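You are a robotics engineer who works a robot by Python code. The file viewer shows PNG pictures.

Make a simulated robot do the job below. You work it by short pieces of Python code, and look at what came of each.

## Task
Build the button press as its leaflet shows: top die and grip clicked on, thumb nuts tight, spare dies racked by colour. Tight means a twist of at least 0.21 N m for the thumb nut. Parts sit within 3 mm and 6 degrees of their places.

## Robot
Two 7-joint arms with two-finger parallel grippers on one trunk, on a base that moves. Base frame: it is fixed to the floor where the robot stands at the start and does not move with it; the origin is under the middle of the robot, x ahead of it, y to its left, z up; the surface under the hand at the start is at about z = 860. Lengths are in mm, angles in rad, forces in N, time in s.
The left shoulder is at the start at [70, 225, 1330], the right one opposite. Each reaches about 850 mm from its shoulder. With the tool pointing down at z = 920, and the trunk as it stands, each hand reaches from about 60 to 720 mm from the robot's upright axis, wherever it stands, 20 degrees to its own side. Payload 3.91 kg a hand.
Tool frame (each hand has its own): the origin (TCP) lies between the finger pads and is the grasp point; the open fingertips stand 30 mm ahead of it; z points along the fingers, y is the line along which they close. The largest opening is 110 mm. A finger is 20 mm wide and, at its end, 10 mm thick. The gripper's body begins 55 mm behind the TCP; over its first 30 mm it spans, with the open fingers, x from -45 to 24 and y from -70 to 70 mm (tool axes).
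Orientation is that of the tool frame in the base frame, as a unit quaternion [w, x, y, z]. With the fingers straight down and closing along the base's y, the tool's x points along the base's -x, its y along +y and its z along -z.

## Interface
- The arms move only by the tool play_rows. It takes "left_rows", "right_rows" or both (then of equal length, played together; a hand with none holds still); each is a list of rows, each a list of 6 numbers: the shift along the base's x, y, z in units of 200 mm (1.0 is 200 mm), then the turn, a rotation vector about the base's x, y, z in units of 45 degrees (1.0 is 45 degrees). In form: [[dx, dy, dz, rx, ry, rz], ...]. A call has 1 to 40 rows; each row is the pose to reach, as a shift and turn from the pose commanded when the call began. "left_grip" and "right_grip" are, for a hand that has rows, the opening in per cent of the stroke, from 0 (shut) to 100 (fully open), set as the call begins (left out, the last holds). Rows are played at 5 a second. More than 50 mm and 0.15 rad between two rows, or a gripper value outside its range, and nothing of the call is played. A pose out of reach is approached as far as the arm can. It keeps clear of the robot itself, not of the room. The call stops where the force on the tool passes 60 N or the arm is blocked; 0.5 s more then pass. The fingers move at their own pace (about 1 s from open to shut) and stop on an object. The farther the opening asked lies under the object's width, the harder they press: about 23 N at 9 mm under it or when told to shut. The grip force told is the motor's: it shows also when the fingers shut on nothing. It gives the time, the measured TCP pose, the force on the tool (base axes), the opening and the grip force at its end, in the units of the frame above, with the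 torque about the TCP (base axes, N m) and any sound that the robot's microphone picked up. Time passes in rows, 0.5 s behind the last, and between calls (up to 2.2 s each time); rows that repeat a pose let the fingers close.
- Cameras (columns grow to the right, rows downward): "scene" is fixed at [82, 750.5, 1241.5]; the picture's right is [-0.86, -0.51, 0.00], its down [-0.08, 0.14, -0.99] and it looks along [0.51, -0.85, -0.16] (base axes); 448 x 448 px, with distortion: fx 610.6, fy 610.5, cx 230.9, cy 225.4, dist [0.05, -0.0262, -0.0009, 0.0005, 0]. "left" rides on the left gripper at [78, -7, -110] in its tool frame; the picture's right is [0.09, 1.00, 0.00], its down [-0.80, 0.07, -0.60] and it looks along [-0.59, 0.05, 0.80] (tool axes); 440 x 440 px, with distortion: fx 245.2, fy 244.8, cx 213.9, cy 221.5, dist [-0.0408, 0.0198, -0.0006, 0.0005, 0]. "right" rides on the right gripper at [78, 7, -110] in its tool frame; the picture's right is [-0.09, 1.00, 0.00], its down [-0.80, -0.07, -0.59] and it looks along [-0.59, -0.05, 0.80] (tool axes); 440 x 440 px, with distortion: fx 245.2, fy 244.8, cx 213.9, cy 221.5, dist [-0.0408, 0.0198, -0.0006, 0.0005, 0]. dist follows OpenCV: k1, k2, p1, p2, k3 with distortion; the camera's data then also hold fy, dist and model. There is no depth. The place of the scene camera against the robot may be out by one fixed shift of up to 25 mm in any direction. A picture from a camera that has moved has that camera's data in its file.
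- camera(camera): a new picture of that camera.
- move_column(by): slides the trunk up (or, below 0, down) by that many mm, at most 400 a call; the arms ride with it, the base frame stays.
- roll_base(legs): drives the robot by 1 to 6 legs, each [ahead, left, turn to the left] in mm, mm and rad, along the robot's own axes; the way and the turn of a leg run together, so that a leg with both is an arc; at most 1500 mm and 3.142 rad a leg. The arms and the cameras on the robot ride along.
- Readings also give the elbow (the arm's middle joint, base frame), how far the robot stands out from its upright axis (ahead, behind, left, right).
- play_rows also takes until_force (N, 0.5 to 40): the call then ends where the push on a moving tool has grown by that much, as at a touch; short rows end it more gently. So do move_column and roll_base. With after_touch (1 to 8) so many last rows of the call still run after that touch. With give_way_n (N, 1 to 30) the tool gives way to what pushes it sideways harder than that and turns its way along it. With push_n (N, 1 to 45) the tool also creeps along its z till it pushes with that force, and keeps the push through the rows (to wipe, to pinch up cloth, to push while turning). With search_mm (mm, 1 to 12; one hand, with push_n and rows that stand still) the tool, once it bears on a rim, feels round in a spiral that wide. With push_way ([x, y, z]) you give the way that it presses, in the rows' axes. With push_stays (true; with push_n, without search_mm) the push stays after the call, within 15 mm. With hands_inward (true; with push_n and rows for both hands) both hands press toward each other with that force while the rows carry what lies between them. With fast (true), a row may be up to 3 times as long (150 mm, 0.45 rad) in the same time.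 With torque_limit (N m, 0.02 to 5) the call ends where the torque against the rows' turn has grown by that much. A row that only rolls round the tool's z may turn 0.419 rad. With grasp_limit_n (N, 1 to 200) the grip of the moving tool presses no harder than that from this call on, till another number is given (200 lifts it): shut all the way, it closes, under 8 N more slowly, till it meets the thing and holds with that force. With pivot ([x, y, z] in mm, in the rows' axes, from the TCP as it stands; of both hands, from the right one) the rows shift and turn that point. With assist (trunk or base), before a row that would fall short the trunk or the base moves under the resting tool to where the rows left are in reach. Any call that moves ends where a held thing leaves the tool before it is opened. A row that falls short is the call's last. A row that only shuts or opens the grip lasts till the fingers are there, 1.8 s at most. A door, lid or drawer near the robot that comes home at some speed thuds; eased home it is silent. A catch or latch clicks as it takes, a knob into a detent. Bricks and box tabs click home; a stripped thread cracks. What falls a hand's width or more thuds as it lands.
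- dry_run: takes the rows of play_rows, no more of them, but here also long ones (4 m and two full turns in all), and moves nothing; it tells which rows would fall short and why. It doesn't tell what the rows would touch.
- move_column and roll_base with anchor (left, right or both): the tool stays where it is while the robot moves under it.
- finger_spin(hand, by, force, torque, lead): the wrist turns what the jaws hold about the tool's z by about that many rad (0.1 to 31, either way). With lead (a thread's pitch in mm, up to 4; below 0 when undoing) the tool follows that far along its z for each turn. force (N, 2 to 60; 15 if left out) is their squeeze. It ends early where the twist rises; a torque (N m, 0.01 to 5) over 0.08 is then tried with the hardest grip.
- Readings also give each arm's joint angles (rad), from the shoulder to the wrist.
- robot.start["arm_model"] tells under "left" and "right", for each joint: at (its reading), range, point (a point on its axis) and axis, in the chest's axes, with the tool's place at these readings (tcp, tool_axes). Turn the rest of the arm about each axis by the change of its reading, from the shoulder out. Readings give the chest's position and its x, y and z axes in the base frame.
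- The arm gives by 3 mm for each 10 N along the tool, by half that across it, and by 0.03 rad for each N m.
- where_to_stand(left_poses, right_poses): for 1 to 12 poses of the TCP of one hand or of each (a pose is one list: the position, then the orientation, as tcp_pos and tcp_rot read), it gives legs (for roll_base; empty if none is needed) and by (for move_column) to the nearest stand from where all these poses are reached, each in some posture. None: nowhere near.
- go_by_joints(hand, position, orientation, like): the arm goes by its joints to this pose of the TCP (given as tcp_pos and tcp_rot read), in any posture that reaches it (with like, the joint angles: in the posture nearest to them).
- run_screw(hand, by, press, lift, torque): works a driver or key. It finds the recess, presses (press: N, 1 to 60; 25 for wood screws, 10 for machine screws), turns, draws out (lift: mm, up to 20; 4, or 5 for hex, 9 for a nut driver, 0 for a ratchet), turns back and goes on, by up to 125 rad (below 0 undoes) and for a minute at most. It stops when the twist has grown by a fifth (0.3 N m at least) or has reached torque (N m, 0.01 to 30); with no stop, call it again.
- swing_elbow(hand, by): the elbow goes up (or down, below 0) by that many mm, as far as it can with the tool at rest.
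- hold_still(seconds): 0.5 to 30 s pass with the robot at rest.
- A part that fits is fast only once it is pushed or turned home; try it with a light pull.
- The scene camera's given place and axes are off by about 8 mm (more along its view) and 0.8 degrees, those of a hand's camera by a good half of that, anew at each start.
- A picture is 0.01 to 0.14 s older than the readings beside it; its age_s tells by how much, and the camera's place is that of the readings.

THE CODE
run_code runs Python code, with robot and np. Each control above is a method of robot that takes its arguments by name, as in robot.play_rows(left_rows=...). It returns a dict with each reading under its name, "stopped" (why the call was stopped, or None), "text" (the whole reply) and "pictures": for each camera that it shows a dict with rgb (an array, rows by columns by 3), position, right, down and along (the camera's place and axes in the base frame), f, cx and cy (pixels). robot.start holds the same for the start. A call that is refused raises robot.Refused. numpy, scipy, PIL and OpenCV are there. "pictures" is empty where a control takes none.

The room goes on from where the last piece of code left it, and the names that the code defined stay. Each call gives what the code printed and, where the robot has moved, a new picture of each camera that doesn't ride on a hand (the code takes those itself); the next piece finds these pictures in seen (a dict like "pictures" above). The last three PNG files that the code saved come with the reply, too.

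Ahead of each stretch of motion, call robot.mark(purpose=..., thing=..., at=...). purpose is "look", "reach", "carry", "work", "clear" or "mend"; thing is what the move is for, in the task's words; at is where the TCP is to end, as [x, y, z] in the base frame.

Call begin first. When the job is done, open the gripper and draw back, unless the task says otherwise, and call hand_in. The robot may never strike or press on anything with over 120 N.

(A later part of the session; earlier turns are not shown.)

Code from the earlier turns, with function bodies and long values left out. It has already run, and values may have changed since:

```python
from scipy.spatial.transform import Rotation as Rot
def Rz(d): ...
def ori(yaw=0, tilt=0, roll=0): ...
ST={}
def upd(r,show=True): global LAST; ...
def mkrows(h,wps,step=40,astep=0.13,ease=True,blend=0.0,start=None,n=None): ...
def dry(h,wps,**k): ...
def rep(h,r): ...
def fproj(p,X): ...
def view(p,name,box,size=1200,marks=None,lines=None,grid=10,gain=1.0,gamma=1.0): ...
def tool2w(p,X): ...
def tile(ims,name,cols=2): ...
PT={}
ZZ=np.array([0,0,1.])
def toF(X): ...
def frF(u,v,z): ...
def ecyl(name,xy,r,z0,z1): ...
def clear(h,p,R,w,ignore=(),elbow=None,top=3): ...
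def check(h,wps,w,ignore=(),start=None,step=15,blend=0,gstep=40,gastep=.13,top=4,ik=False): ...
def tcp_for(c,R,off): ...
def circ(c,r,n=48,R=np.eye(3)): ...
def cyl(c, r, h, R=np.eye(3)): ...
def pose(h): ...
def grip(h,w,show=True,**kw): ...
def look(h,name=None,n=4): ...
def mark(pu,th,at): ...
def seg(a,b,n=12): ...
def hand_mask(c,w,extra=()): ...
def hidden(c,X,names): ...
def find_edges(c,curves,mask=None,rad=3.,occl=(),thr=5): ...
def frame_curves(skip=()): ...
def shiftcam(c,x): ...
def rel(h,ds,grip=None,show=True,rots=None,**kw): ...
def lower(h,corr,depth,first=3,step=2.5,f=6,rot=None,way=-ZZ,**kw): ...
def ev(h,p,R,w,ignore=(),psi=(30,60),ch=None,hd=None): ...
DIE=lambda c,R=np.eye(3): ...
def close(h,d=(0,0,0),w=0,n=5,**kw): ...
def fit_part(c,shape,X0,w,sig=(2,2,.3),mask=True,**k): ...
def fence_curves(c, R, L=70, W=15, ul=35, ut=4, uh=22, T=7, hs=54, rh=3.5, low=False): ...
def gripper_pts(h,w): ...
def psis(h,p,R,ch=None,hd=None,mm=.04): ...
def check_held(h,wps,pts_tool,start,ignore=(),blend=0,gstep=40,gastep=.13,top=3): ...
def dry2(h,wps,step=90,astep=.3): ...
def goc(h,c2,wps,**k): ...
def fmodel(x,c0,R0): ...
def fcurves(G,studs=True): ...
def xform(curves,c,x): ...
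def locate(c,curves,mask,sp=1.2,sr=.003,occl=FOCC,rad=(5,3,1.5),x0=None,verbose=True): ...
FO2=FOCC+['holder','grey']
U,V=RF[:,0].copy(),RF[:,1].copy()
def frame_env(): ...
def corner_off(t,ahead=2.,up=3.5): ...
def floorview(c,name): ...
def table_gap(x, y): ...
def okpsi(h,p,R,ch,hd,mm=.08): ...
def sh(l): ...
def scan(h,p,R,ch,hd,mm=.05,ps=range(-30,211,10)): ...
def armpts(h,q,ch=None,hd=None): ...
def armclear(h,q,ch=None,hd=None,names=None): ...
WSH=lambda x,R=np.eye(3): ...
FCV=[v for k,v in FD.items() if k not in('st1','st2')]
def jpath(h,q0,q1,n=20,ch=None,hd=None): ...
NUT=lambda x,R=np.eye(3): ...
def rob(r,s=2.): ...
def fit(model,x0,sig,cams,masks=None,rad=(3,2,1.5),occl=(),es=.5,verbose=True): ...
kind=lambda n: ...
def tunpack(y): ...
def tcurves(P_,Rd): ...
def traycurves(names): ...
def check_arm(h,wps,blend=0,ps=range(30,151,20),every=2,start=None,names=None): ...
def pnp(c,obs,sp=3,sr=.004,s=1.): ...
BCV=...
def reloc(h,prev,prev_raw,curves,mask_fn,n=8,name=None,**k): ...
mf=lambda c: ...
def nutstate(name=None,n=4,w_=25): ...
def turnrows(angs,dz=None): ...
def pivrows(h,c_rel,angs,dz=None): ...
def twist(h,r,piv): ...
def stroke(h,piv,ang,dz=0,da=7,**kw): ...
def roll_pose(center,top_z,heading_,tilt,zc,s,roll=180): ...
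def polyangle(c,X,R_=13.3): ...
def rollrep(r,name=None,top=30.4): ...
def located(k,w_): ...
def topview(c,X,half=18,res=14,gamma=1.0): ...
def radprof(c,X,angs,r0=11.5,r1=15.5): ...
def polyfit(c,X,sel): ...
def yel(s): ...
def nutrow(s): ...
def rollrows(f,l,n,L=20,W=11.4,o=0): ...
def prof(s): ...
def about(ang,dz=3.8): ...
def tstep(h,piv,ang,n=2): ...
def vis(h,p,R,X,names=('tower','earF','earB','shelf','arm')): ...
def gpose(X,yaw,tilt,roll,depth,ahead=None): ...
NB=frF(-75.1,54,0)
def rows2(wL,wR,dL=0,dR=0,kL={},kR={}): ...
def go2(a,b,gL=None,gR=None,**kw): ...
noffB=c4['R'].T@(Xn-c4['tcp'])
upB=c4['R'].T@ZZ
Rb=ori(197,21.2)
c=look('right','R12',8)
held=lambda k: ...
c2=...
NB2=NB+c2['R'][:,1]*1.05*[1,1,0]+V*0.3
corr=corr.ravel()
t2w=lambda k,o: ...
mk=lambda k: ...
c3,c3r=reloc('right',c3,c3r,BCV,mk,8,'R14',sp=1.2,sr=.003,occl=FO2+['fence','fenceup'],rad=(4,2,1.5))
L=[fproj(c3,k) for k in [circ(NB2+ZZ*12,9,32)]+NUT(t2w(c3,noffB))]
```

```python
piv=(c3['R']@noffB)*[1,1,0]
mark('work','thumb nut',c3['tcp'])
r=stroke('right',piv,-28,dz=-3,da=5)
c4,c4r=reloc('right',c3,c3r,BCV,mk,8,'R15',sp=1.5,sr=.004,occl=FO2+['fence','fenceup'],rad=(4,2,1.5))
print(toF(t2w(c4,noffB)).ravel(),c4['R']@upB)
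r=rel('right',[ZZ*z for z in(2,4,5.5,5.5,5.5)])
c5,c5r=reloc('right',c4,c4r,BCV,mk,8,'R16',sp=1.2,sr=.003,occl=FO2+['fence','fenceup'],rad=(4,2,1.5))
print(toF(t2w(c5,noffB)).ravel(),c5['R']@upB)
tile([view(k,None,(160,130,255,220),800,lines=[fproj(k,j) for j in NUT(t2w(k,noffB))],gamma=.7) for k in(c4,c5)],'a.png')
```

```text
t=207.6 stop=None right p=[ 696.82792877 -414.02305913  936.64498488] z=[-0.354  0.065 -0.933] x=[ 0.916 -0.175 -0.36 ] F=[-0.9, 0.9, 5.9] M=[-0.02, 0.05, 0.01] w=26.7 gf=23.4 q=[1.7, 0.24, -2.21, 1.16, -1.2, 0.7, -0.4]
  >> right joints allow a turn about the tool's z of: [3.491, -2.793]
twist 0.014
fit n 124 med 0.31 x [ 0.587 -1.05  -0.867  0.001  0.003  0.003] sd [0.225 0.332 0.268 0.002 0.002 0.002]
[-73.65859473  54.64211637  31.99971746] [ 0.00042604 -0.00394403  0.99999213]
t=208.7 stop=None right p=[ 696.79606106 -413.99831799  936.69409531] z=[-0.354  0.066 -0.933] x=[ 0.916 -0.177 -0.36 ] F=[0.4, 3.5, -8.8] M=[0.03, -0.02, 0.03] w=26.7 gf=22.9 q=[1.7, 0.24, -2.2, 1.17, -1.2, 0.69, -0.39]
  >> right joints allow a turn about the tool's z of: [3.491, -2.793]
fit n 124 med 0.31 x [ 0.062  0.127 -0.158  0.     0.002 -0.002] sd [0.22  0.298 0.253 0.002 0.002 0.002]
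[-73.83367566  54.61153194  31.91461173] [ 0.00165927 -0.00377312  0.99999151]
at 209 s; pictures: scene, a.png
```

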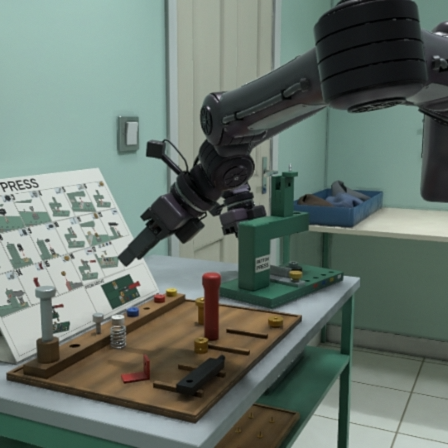

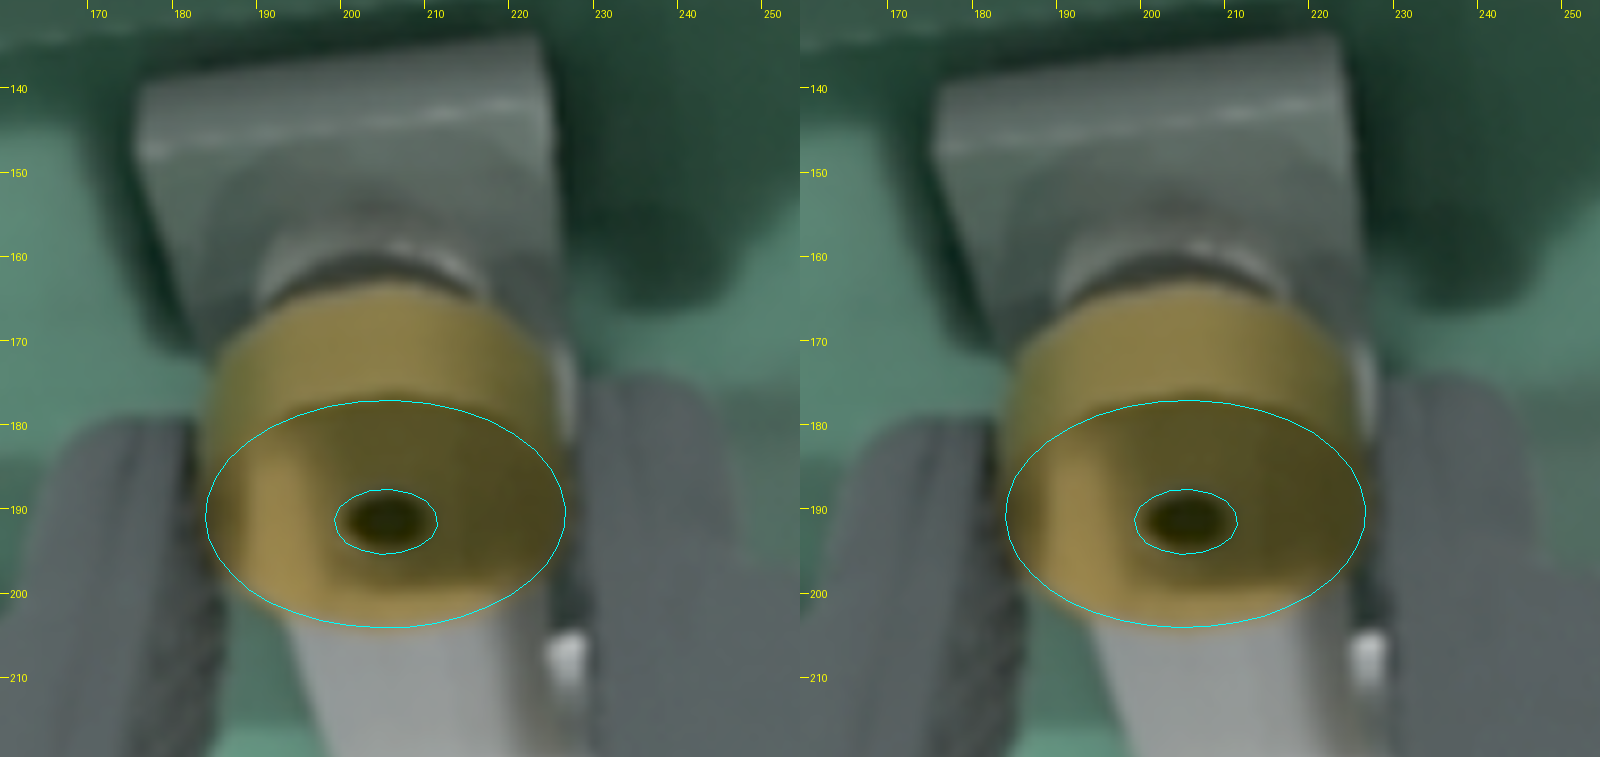

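```python
NB3=frF(-73.9,54.6,0);HB=188;fb=Rz(HB)[:,0];lb=Rz(HB)[:,1]
pB,RB=roll_pose(NB3,30,HB,21.2,14.5,15.5,roll=0)
for s in(0,10,19):
    print(s,[clear('right',pB+fb*s+lb*y,RB,30,ignore=['st2'],top=2) for y in(-3,3)])
pcmd=c5['tcp']+ZZ*2.5+[0,-1,0];dR=Rot.from_matrix(RB@c5['R'].T).as_rotvec()
ds=[-ZZ*2.5]*3;rs=[np.zeros(3)]*3
for t in(.25,.5,.75,1,1):
    Rt=Rot.from_rotvec(dR*t).as_matrix()@c5['R'];o=noffB*(1-t)+t*(RB.T@(NB3+ZZ*31.9-pB))
    ds.append(tcp_for(NB3+ZZ*31.9,Rt,o)-pcmd);rs.append(dR*t)
print(np.round(ds,1))
mark('reach','thumb nut',pB)
r=rel('right',ds,grip=30.5,rots=rs)
mk=lambda k:hand_mask(k,30,[np.vstack([circ(NB3+ZZ*z,14,16) for z in(15,32)])])
c6,c6r=reloc('right',c5,c5r,BCV,mk,8,'R17',sp=1.5,sr=.004,occl=FO2+['fence','fenceup'],rad=(4,2,1.5))
dd=c6['tcp']-pB;print(dd@fb,dd@lb,dd[2])
view(c6,'a.png',(150,120,265,230),1000,lines=[fproj(c6,j) for j in NUT(NB3+ZZ*31.9)],gamma=.7)
```

```text
0 [[(8.1, 'finger', 'fence'), (8.5, 'finger', 'wB')], [(7.1, 'finger', 'wB'), (7.5, 'finger', 'fence')]]
10 [[(5.9, 'finger', 'wB'), (7.5, 'finger', 'fence')], [(4.1, 'finger', 'wB'), (7.5, 'finger', 'fence')]]
19 [[(2.9, 'body', 'arm'), (4.6, 'finger', 'fenceup')], [(3.4, 'finger', 'wB'), (4.6, 'body', 'arm')]]
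[[ -0.   -0.   -2.5]
 [ -0.   -0.   -2.5]
 [ -0.   -0.   -2.5]
 [  2.8   1.4  -4.6]
 [  5.6   2.1  -6.6]
 [  8.4   3.3  -8.7]
 [ 11.    5.  -10.8]
 [ 11.    5.  -10.8]]
t=210.7 stop=None right p=[ 708.9578761  -410.0956331   927.70323585] z=[-0.357 -0.051 -0.933] x=[ 0.924  0.127 -0.36 ] F=[-0.8, 0.0, 0.4] M=[-0.01, -0.01, 0.0] w=30.9 gf=0.1 q=[1.71, 0.06, -2.37, 1.02, -1.19, 0.81, -0.71]
  >> right joints allow a turn about the tool's z of: [3.84, -2.443]
fit n 84 med 0.17 x [-0.371  0.945  0.847  0.002 -0.002 -0.003] sd [0.249 0.489 0.296 0.002 0.003 0.002]
-1.0702217218051566 -0.6227385351463253 -0.36544849063045604
at 211 s; pictures: scene, a.png
```

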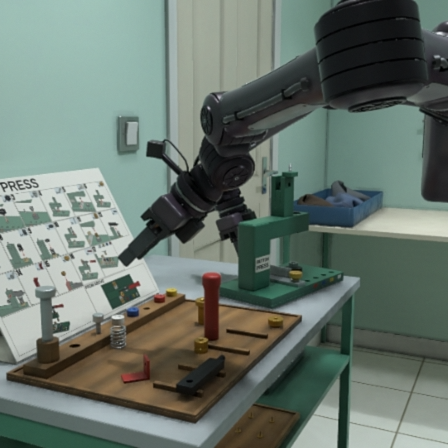

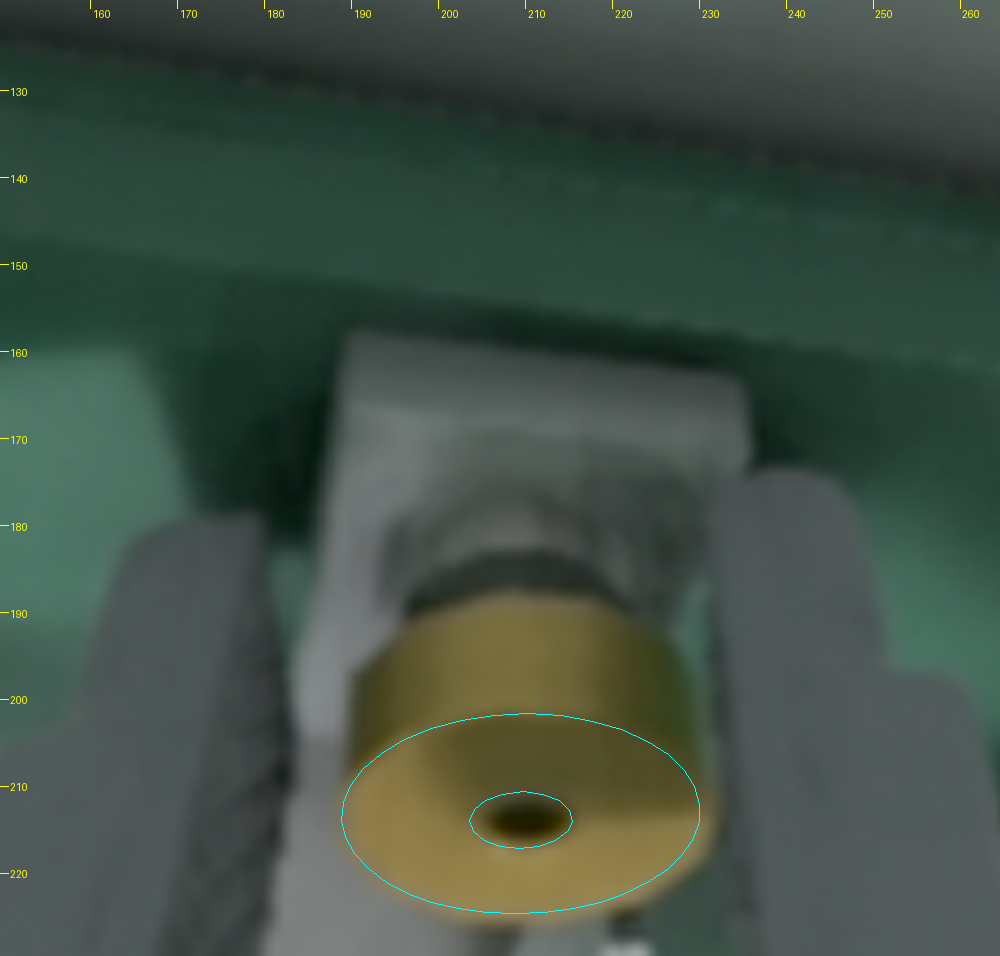

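```python
def backstate(name,r):
    global c6,c6r
    c6,c6r=reloc('right',c6,c6r,BCV,mk,8,name,sp=1.2,sr=.003,occl=FO2+['fence','fenceup'],rad=(4,2,1.5),verbose=False)
    dd=c6['tcp']-pB;F=np.array(r['right_ft_force'])
    u,v=fproj(c6,np.array([NB3+ZZ*29]))[0];g=c6['rgb'].astype(float)[...,1];u0,v0=int(round(u)),int(round(v))
    W=g[v0-7:v0+8,u0-7:u0+8];w=np.clip(np.percentile(W,45)-W,0,None)**2;yy,xx=np.mgrid[v0-7:v0+8,u0-7:u0+8];hu,hv=(w*xx).sum()/w.sum(),(w*yy).sum()/w.sum()
    zs=np.arange(22,35,.05);vv=fproj(c6,NB3+zs[:,None]*ZZ)[:,1];z=zs[np.argmin(abs(vv-hv))]
    print('t',r['t'],r['stopped'],'fwd %.1f left %.1f z %.1f | F %.1f %.1f %.1f | hole %.1f %.1f top %.2f'%(dd@fb,dd@lb,dd[2],F@fb,F@lb,F[2],hu,hv,z));return z
backstate('R17b',ST)
mark('work','thumb nut',pB)
ds=[d+lb*7+fb*1 for d in rollrows(fb,lb,4,L=17.5,W=12)];r=rel('right',ds,show=False);backstate('R18',r)
view(c6,'a.png',(150,120,265,230),1000,lines=[fproj(c6,j) for j in NUT(NB3+ZZ*31.9)],gamma=.7)
```

```text
t 210.7 None fwd -1.1 left -0.4 z -0.3 | F 0.8 -0.1 0.4 | hole 210.1 213.8 top 31.80
t 219.0 None fwd 1.0 left 3.0 z 0.8 | F 2.1 -5.7 -0.8 | hole 204.2 209.8 top 30.95
at 219 s; pictures: scene, a.png
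```

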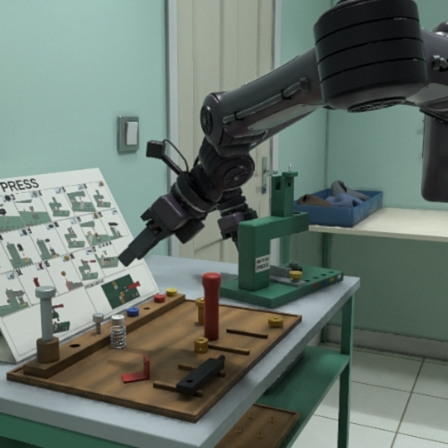

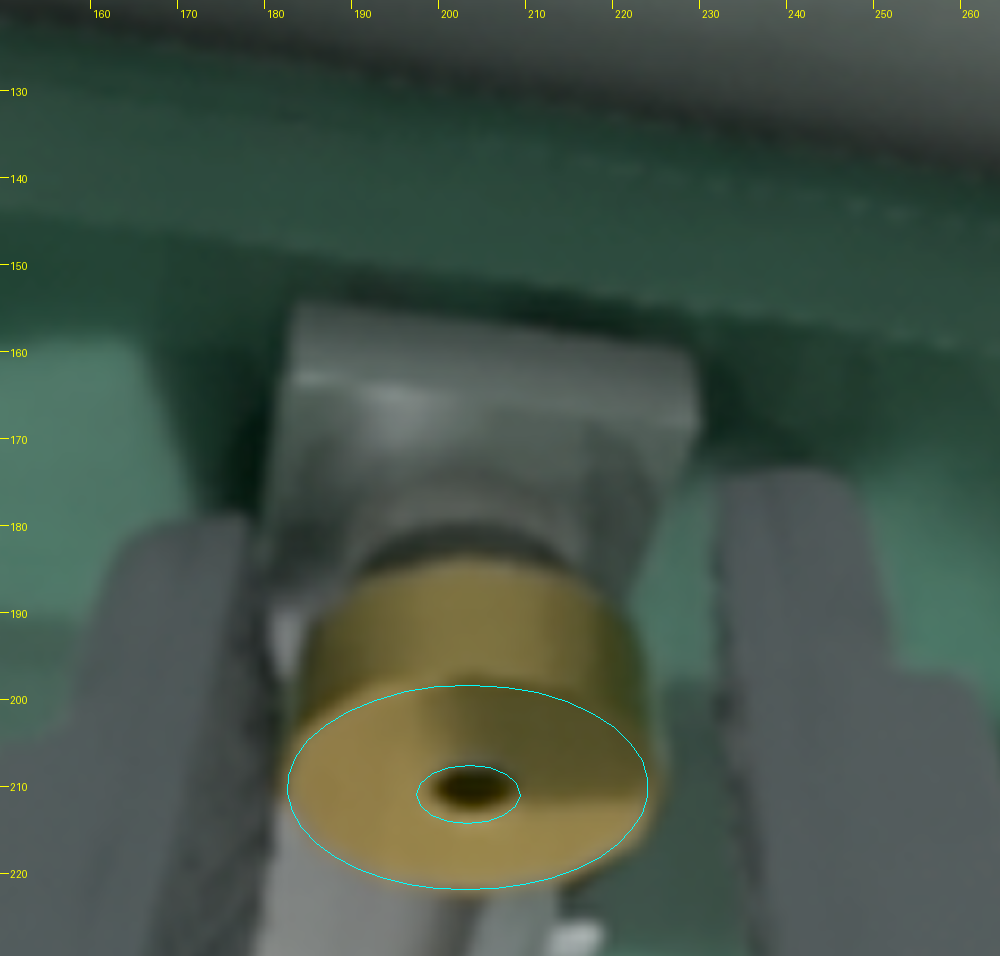

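```python
mark('work','thumb nut',pB)
zs_=[30.95]
for k in range(3):
    ds=[d-fb*(1.5 if k==0 else 0) for d in rollrows(fb,lb,4,L=19.5,W=12)];r=rel('right',ds,show=False);z=backstate('R19',r);zs_.append(z)
    if r['stopped'] or zs_[-2]-z<.35 or z<27.6: break
view(c6,'a.png',(150,120,265,230),1000,lines=[fproj(c6,j) for j in NUT(NB3+ZZ*z)],gamma=.7)
```

```text
t 227.4 None fwd -0.2 left 3.5 z 1.0 | F 1.6 -6.0 0.5 | hole 204.3 209.3 top 29.95
t 235.7 None fwd 0.5 left 3.4 z 1.8 | F 2.0 -4.1 0.2 | hole 204.5 206.8 top 29.25
t 244.2 None fwd 0.5 left 4.7 z 0.9 | F 2.0 -5.2 0.4 | hole 203.5 206.7 top 28.05
at 244 s; pictures: scene, a.png
```

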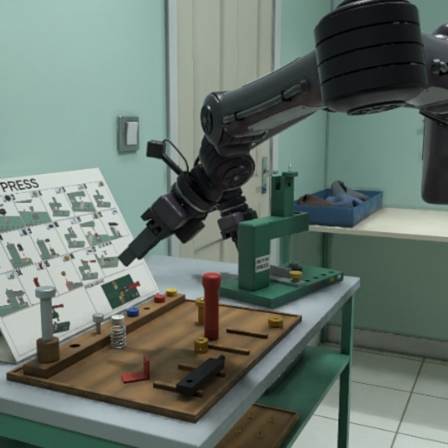

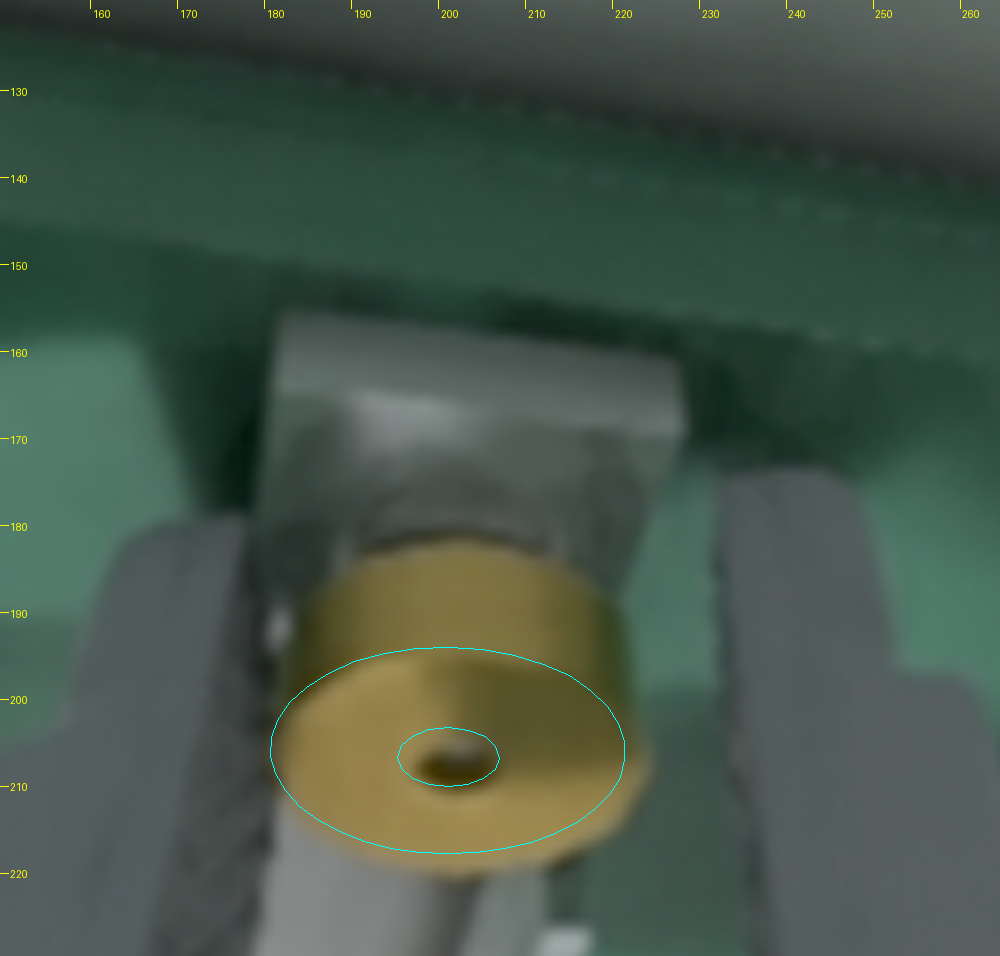

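```python
def backtop(k):
    x=fit(lambda x:[circ(NB3+[x[0]*lb[0],x[0]*lb[1],x[1]],13.4,48)],np.array([.5,28.5]),[1,2],[k],[hand_mask(k,30)],rad=(3,2,1.5),verbose=False);return x.round(2)
cP=c6;print(backtop(cP))
mark('work','thumb nut',pB)
r=rel('right',rollrows(fb,lb,4,L=19.5,W=12),show=False);z=backstate('R20',r);print(backtop(c6))
tile([view(k,None,(165,150,245,230),700,gamma=.7) for k in(cP,c6)],'a.png')
```

```text
[ 1.15 29.44]
t 252.7 None fwd -0.5 left 3.6 z 0.2 | F 1.5 -4.5 0.4 | hole 205.3 207.3 top 27.30
[ 1.13 29.01]
at 253 s; pictures: scene, a.png
```

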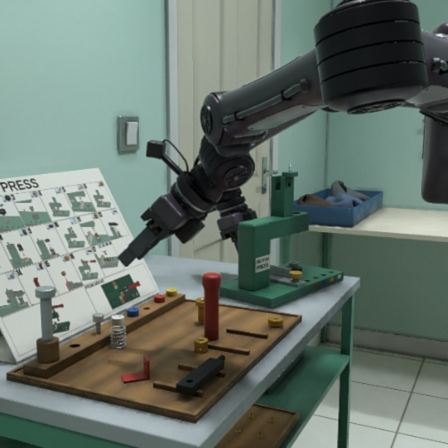

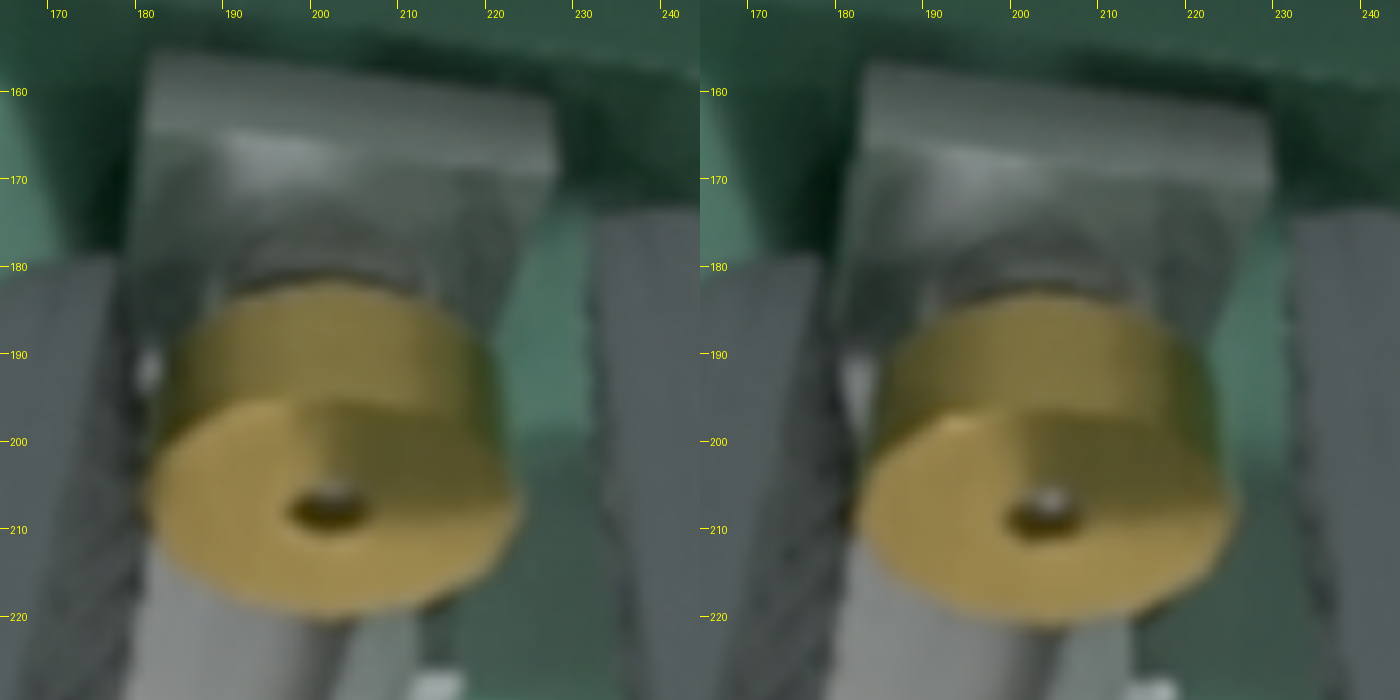

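```python
cP=c6
mark('work','thumb nut',pB)
ds=rollrows(fb,lb,3,L=19.5,W=12);r=rel('right',ds+[ds[-1]],show=False);z=backstate('R21',r);print(backtop(c6))
tile([view(k,None,(165,150,245,230),700,gamma=.7) for k in(cP,c6)]+[topview(k,NB3+lb*1.1+ZZ*28.8,res=19,gamma=.7) for k in(cP,c6)],'a.png')
```

```text
t 259.0 None fwd 0.9 left 3.6 z 1.6 | F 1.8 -4.5 -0.1 | hole 205.0 204.8 top 27.75
[ 1.08 28.98]
at 259 s; pictures: scene, a.png
```

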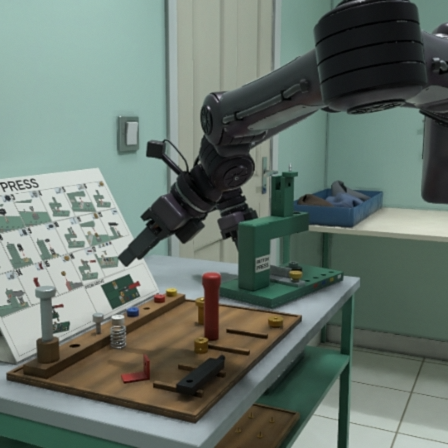

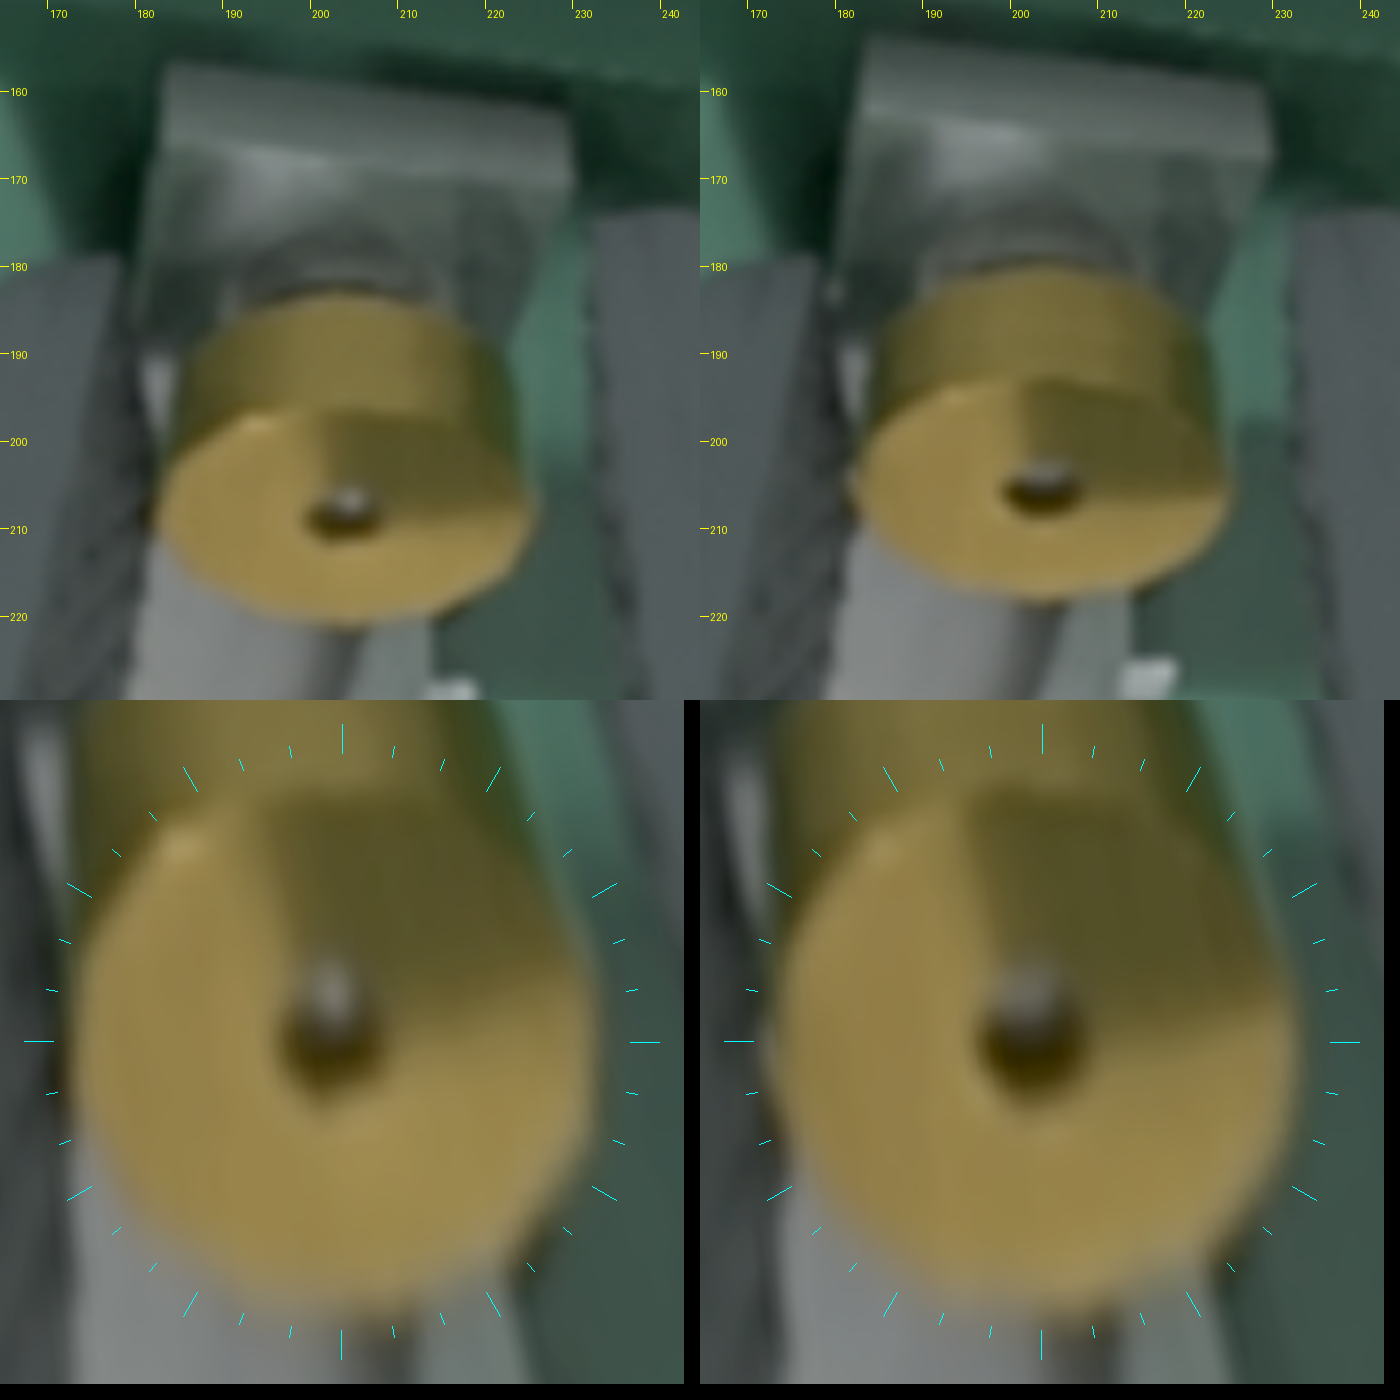

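```python
NB4=NB3+lb*0.9
pT,RT=roll_pose(NB4,28.5,196,21.2,17.5,5,roll=0)
print([clear('right',*roll_pose(NB4,28.5,a,21.2,17.5,5,roll=0),w,ignore=['st2'],top=2) for a,w in((196,33),(180,26),(168,26),(168,32))])
dd=c6['tcp']-pB;pcmd=pB+fb*0+lb*6.6+ZZ*.6;dR=Rot.from_matrix(RT@RB.T).as_rotvec()
ds=[(pT-pcmd)@lb*lb+((pT-pcmd)-(pT-pcmd)@lb*lb)*t for t in(.15,.5,.85,1,1)];rs=[dR*t for t in(.15,.5,.85,1,1)]
mark('reach','thumb nut',pT)
r=rel('right',ds,grip=34,rots=rs)
c6,c6r=reloc('right',c6,c6r,BCV,mk,8,'R22',sp=1.5,sr=.004,occl=FO2+['fence','fenceup'],rad=(4,2,1.5))
print(RT.T@(c6['tcp']-pT),c6['R'].T@(NB4+ZZ*28.8-c6['tcp']))
view(c6,'a.png',(150,120,265,230),900,lines=[fproj(c6,j) for j in NUT(NB4+ZZ*28.8)],gamma=.7)
```

```text
[[(8.3, 'finger', 'wB'), (10.3, 'body', 'arm')], [(6.4, 'finger', 'wB'), (9.6, 'finger', 'fenceup')], [(6.6, 'finger', 'fenceup'), (6.6, 'finger', 'wB')], [(6.6, 'finger', 'fenceup'), (8.4, 'finger', 'wB')]]
t=260.3 stop=None right p=[ 698.09015282 -411.57980218  931.03157502] z=[-0.347 -0.104 -0.932] x=[ 0.897  0.252 -0.362] F=[-0.5, 0.0, -0.1] M=[0.0, -0.02, 0.0] w=34.7 gf=0.1 q=[1.72, 0.07, -2.33, 1.06, -1.26, 0.74, -0.85]
  >> right joints allow a turn about the tool's z of: [3.84, -2.269]
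fit n 99 med 0.29 x [ 0.703  0.338  0.443  0.002 -0.001 -0.001] sd [0.225 0.366 0.282 0.002 0.002 0.002]
[ 0.3608691   0.58706474 -0.75276255] [ 0.72568263 -0.40389978 22.03581791]
at 260 s; pictures: scene, a.png
```

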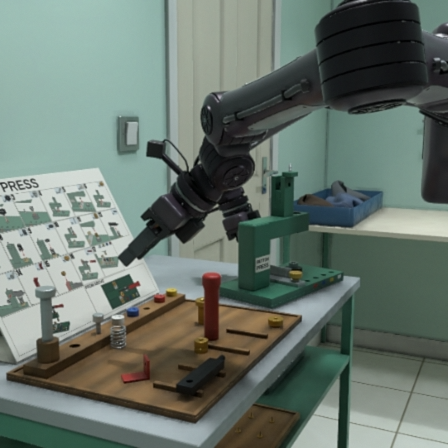

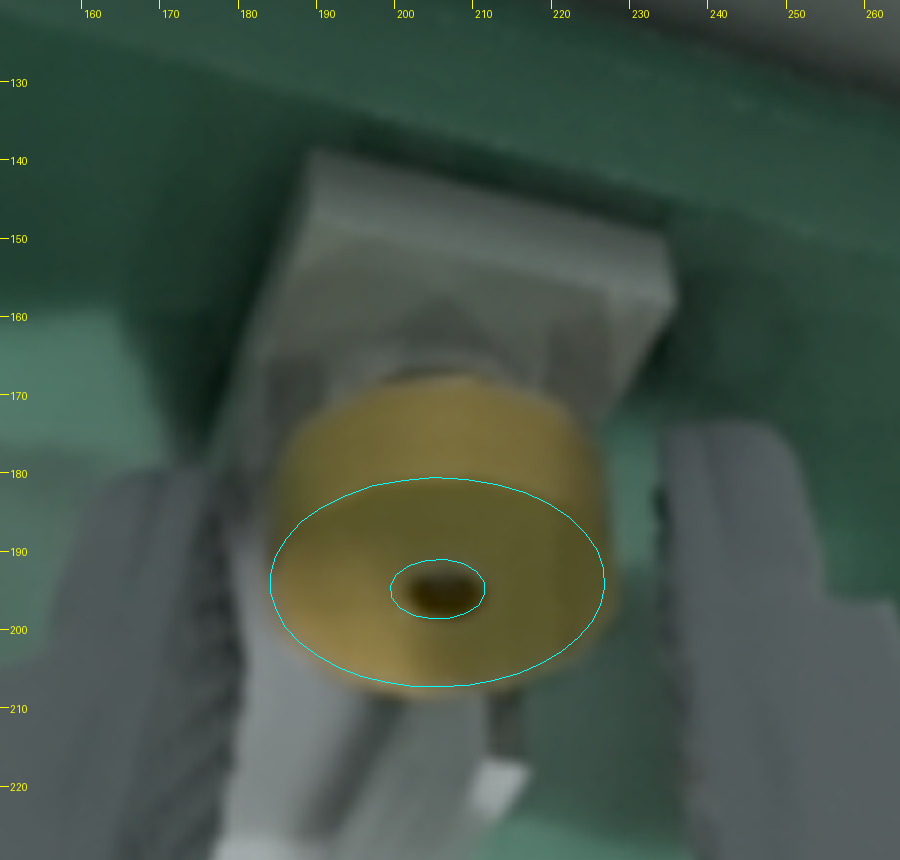

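```python
mark('work','thumb nut',pT)
piv=(NB4+c6['R'][:,1]*.3-c6['tcp'])*[1,1,0]
r=close('right',n=4);print('twist0',twist('right',r,piv));tot=0
for a in(-9,-5,-4,-4,-3,-3):
    tw=tstep('right',piv,a,2);piv=Rz(a)@piv;tot+=a
    if tw>0.285: break
print(tot)
```

```text
t=261.7 stop=None right p=[ 697.78224423 -411.99130695  931.24651372] z=[-0.341 -0.102 -0.934] x=[ 0.9    0.253 -0.356] F=[0.3, -1.6, 0.4] M=[-0.05, -0.02, 0.03] w=27.0 gf=23.1 q=[1.72, 0.08, -2.32, 1.08, -1.26, 0.72, -0.84]
  >> right joints allow a turn about the tool's z of: [3.84, -2.269]
twist0 0.018388202482871246
t 262.6 None hd -171.7 F [0.3, -1.9, 0.1] M [0.01, -0.03, 0.09] w 27.0 twist 0.076
t 263.5 None hd -176.5 F [1.1, -1.0, 1.6] M [0.04, 0.02, -0.02] w 26.2 twist -0.027
t 264.4 None hd 178.8 F [0.3, -1.4, 0.2] M [0.04, 0.02, -0.08] w 25.7 twist -0.090
t 265.3 None hd 175.2 F [-0.4, 2.4, 2.2] M [0.0, -0.01, 0.06] w 25.3 twist 0.077
t 266.2 None hd 172.2 F [-0.4, 2.2, 2.5] M [0.05, 0.01, 0.14] w 25.3 twist 0.155
t 267.1 None hd 169.2 F [1.0, 2.4, 2.9] M [0.13, 0.0, 0.18] w 25.3 twist 0.198
-28
at 267 s; pictures: scene
```

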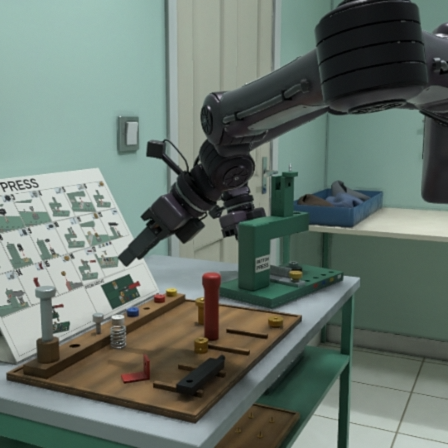

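```python
print([clear('right',*roll_pose(NB4,28.5,a,21.2,17.5,5,roll=0),w,ignore=['st2','wB'],top=2) for a,w in((164,26),(161,26),(161,31))])
for a in(-4,-3):
    tw=tstep('right',piv,a,2);piv=Rz(a)@piv;tot+=a
    if tw>0.285: break
c=look('right','R23',8);view(c,'a.png',(150,120,290,260),1000,gamma=.7)
```

```text
[[(5.4, 'finger', 'fenceup'), (10.5, 'finger', 'fence')], [(4.6, 'finger', 'fenceup'), (10.5, 'finger', 'fence')], [(4.8, 'finger', 'fenceup'), (10.5, 'finger', 'fence')]]
t 268.0 None hd 165.1 F [-0.2, 3.1, 1.9] M [0.04, 0.03, 0.29] w 25.3 twist 0.311
at 268 s; pictures: scene, a.png
```

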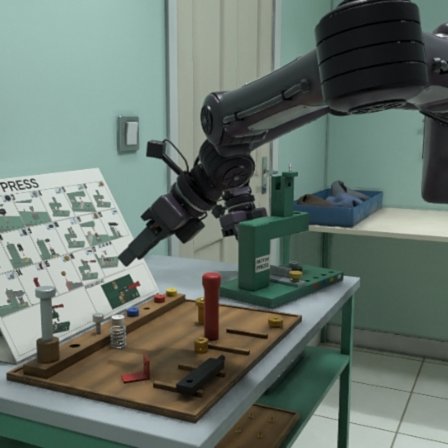

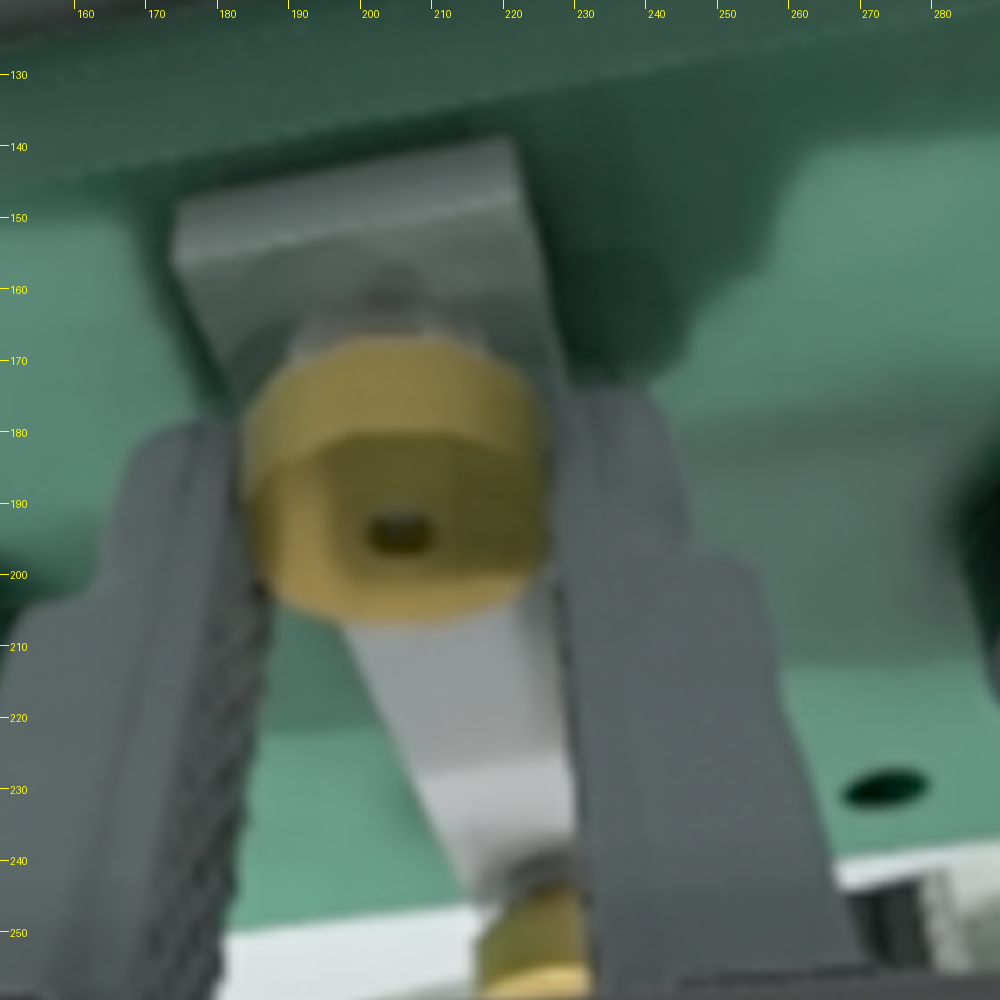

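```python
ecyl('nutK',NB,13.5,NB[2]+12,NB[2]+28)
pg,Rg=gpose(PT['bush'],80,18,0,5.5,ahead=4);ph=pg+ZZ*40
p,R=pose('right');p=p+[4,-1,0]
wR=[(p-R[:,2]*22,R),([735,-388,975],ori(160,20)),([750,-300,1005],ori(128,16)),([690,-190,995],ori(95,18)),(ph+[2,-1,0],Rg)]
check('right',wR,48,blend=.6,ignore=['nutK','wB','st2','fence'],start=(p,R));check('right',wR[:1],33,ignore=['nutK','wB','st2','fence'],start=(p,R));dry('right',wR,blend=.6)
print(clear('right',pg,Rg,48,ignore=['bush']))
print(len(FCV),[np.round(toF(k[[0,-1]]).T if toF(k[[0,-1]]).shape[0]==3 else toF(k[[0,-1]]),0).tolist() for k in FCV])
```

```text
clear [(11.9, 'finger', 'fenceup', [705.0, -416.0, 941.0]), (18.3, 'body', 'arm', [705.0, -416.0, 941.0]), (22.1, 'body', 'column', [719.0, -243.0, 1000.0]), (23.9, 'finger', 'arm', [741.0, -283.0, 1003.0])]
clear [(7.3, 'finger', 'fenceup', [704.0, -416.0, 937.0]), (16.7, 'body', 'arm', [704.0, -416.0, 937.0]), (23.9, 'finger', 'base', [704.0, -416.0, 937.0]), (26.7, 'body', 'tower', [706.0, -416.0, 944.0])]
14 every row is in reach
[(26.8, 'finger', 'grip'), (32.5, 'cam', 'arm'), (32.5, 'cam', 'column')]
18 [[[-29.0, -47.0, 0.0], [-29.0, -47.0, 0.0]], [[5.0, -47.0, 0.0], [5.0, -47.0, 0.0]], [[39.0, -47.0, 0.0], [39.0, -47.0, 0.0]], [[73.0, -47.0, 0.0], [73.0, -47.0, 0.0]], [[-2.0, 12.0, 141.0], [-2.0, 12.0, 141.0]], [[-185.0, -75.0, 0.0], [90.0, -75.0, 0.0]], [[-185.0, 75.0, 0.0], [90.0, 75.0, 0.0]], [[95.0, -70.0, 0.0], [95.0, 70.0, 0.0]], [[-190.0, -70.0, 0.0], [-190.0, 70.0, 0.0]], [[-22.0, -22.0, 141.0], [22.0, -22.0, 141.0]], [[-22.0, 22.0, 141.0], [22.0, 22.0, 141.0]], [[-22.0, -22.0, 102.0], [22.0, -22.0, 102.0]], [[-122.0, -22.0, 104.0], [-27.0, -22.0, 104.0]], [[24.0, -20.0, 141.0], [24.0, 20.0, 141.0]], [[24.0, -22.0, 105.0], [24.0, -22.0, 139.0]], [[-70.0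, -17.0, 146.0], [-70.0, -17.0, 222.0]], [[-34.0, -17.0, 146.0], [-34.0, -17.0, 222.0]], [[-68.0, -17.0, 141.0], [-38.0, -17.0, 141.0]]]
at 268 s; pictures: scene
```

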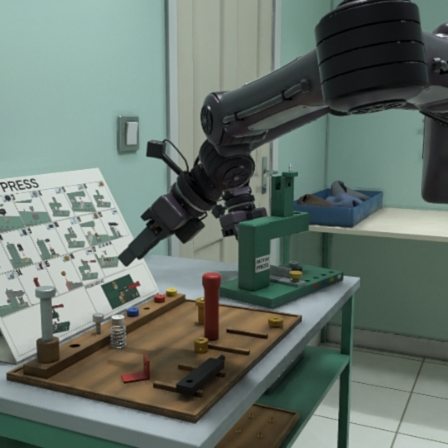

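```python
mark('clear','thumb nut',[735,-388,975])
rows=[[0.]*6]*4+mkrows('right',wR,blend=.6)
mark('reach','brass bush',pg)
r=robot.play_rows(right_rows=rows,right_grip=46/1.1);upd(r,False);rep('right',r)
c=look('right','R24',8);cv_=traycurves(['bush','ring','red','blue','yellow','nutA'])
c2=locate(c,cv_,hand_mask(c,46),sp=2.5,sr=.006,occl=[],rad=(7,4,2));print(c2['tcp']-c['tcp'],c2['tcp']-pg)
view(c2,'a.png',(0,20,440,280),1600,lines=[fproj(c2,k) for k in cv_],gamma=.7,grid=20)
```

```text
t=272.5 stop=None right p=[ 648.54646065 -133.11723062  974.02399152] z=[ 0.057  0.298 -0.953] x=[-0.171 -0.937 -0.304] F=[0.1, 0.4, -0.1] M=[0.01, -0.01, -0.01] w=46.5 gf=0.1 q=[1.47, -0.08, -1.64, 1.19, -1.17, -0.06, 1.52]
  >> right joints allow a turn about the tool's z of: [1.745, -3.665]
fit n 209 med 0.37 x [ 1.185 -1.894 -0.084  0.001 -0.001  0.003] sd [0.235 0.419 0.267 0.004 0.002 0.001]
[ 1.18476709 -1.89441407 -0.08432823] [ 5.57735815 -3.63011924 38.47366179]
at 273 s; pictures: scene, a.png
```

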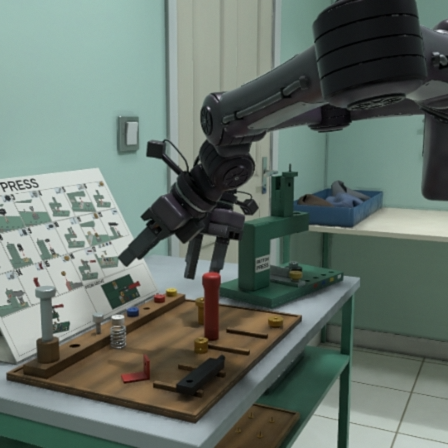

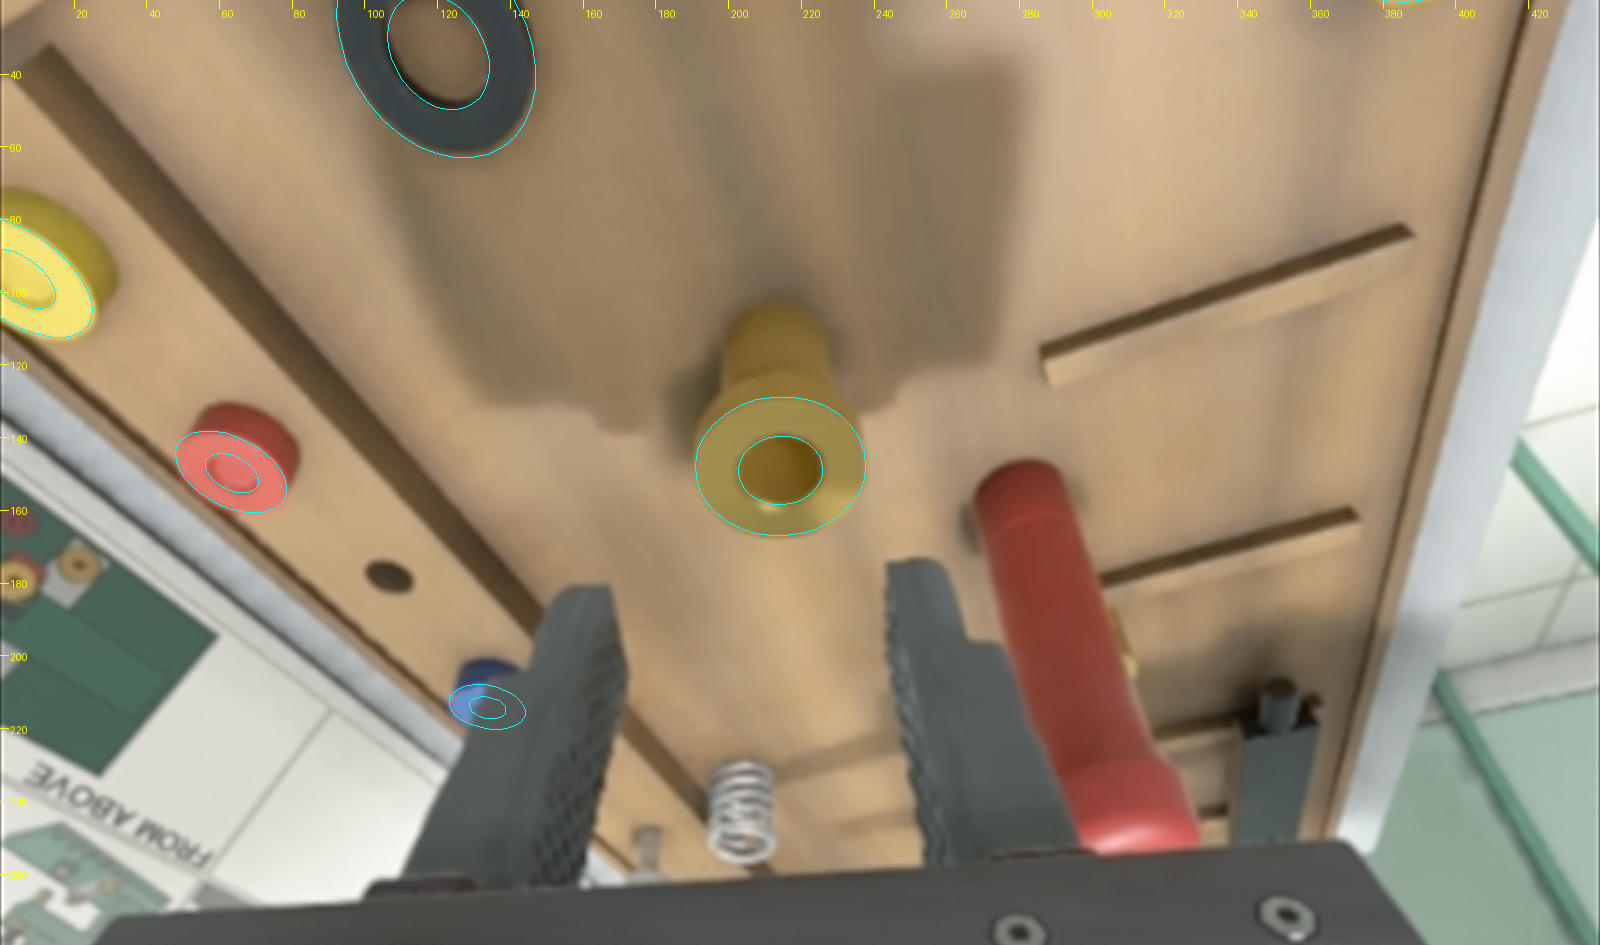

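```python
mark('reach','brass bush',pg)
r=goc('right',c2,[(pg+ZZ*14,Rg),(pg-ZZ*.5,Rg)],step=16,hold=1)
c3,c3r=reloc('right',c2,c,cv_,lambda k:hand_mask(k,46),8,'R25',sp=1.5,sr=.004,occl=[],rad=(5,3,2))
e=pg-c3['tcp'];print(e)
view(c3,'a.png',(120,100,300,240),1100,lines=[fproj(c3,k) for k in cv_],gamma=.7)
```

```text
t=273.7 stop=None right p=[ 641.91166087 -131.36433153  935.5867685 ] z=[ 0.052  0.305 -0.951] x=[-0.17  -0.935 -0.31 ] F=[-0.5, -0.3, 0.3] M=[-0.01, 0.0, 0.01] w=46.5 gf=0.0 q=[1.4, -0.09, -1.68, 1.17, -1.1, -0.1, 1.48]
  >> right joints allow a turn about the tool's z of: [2.094, -3.316]
fit n 213 med 0.38 x [ 1.624 -0.46  -0.556 -0.001 -0.001  0.002] sd [0.138 0.189 0.15  0.003 0.001 0.001]
[0.27789905 2.31981878 0.4991038 ]
at 274 s; pictures: scene, a.png
```

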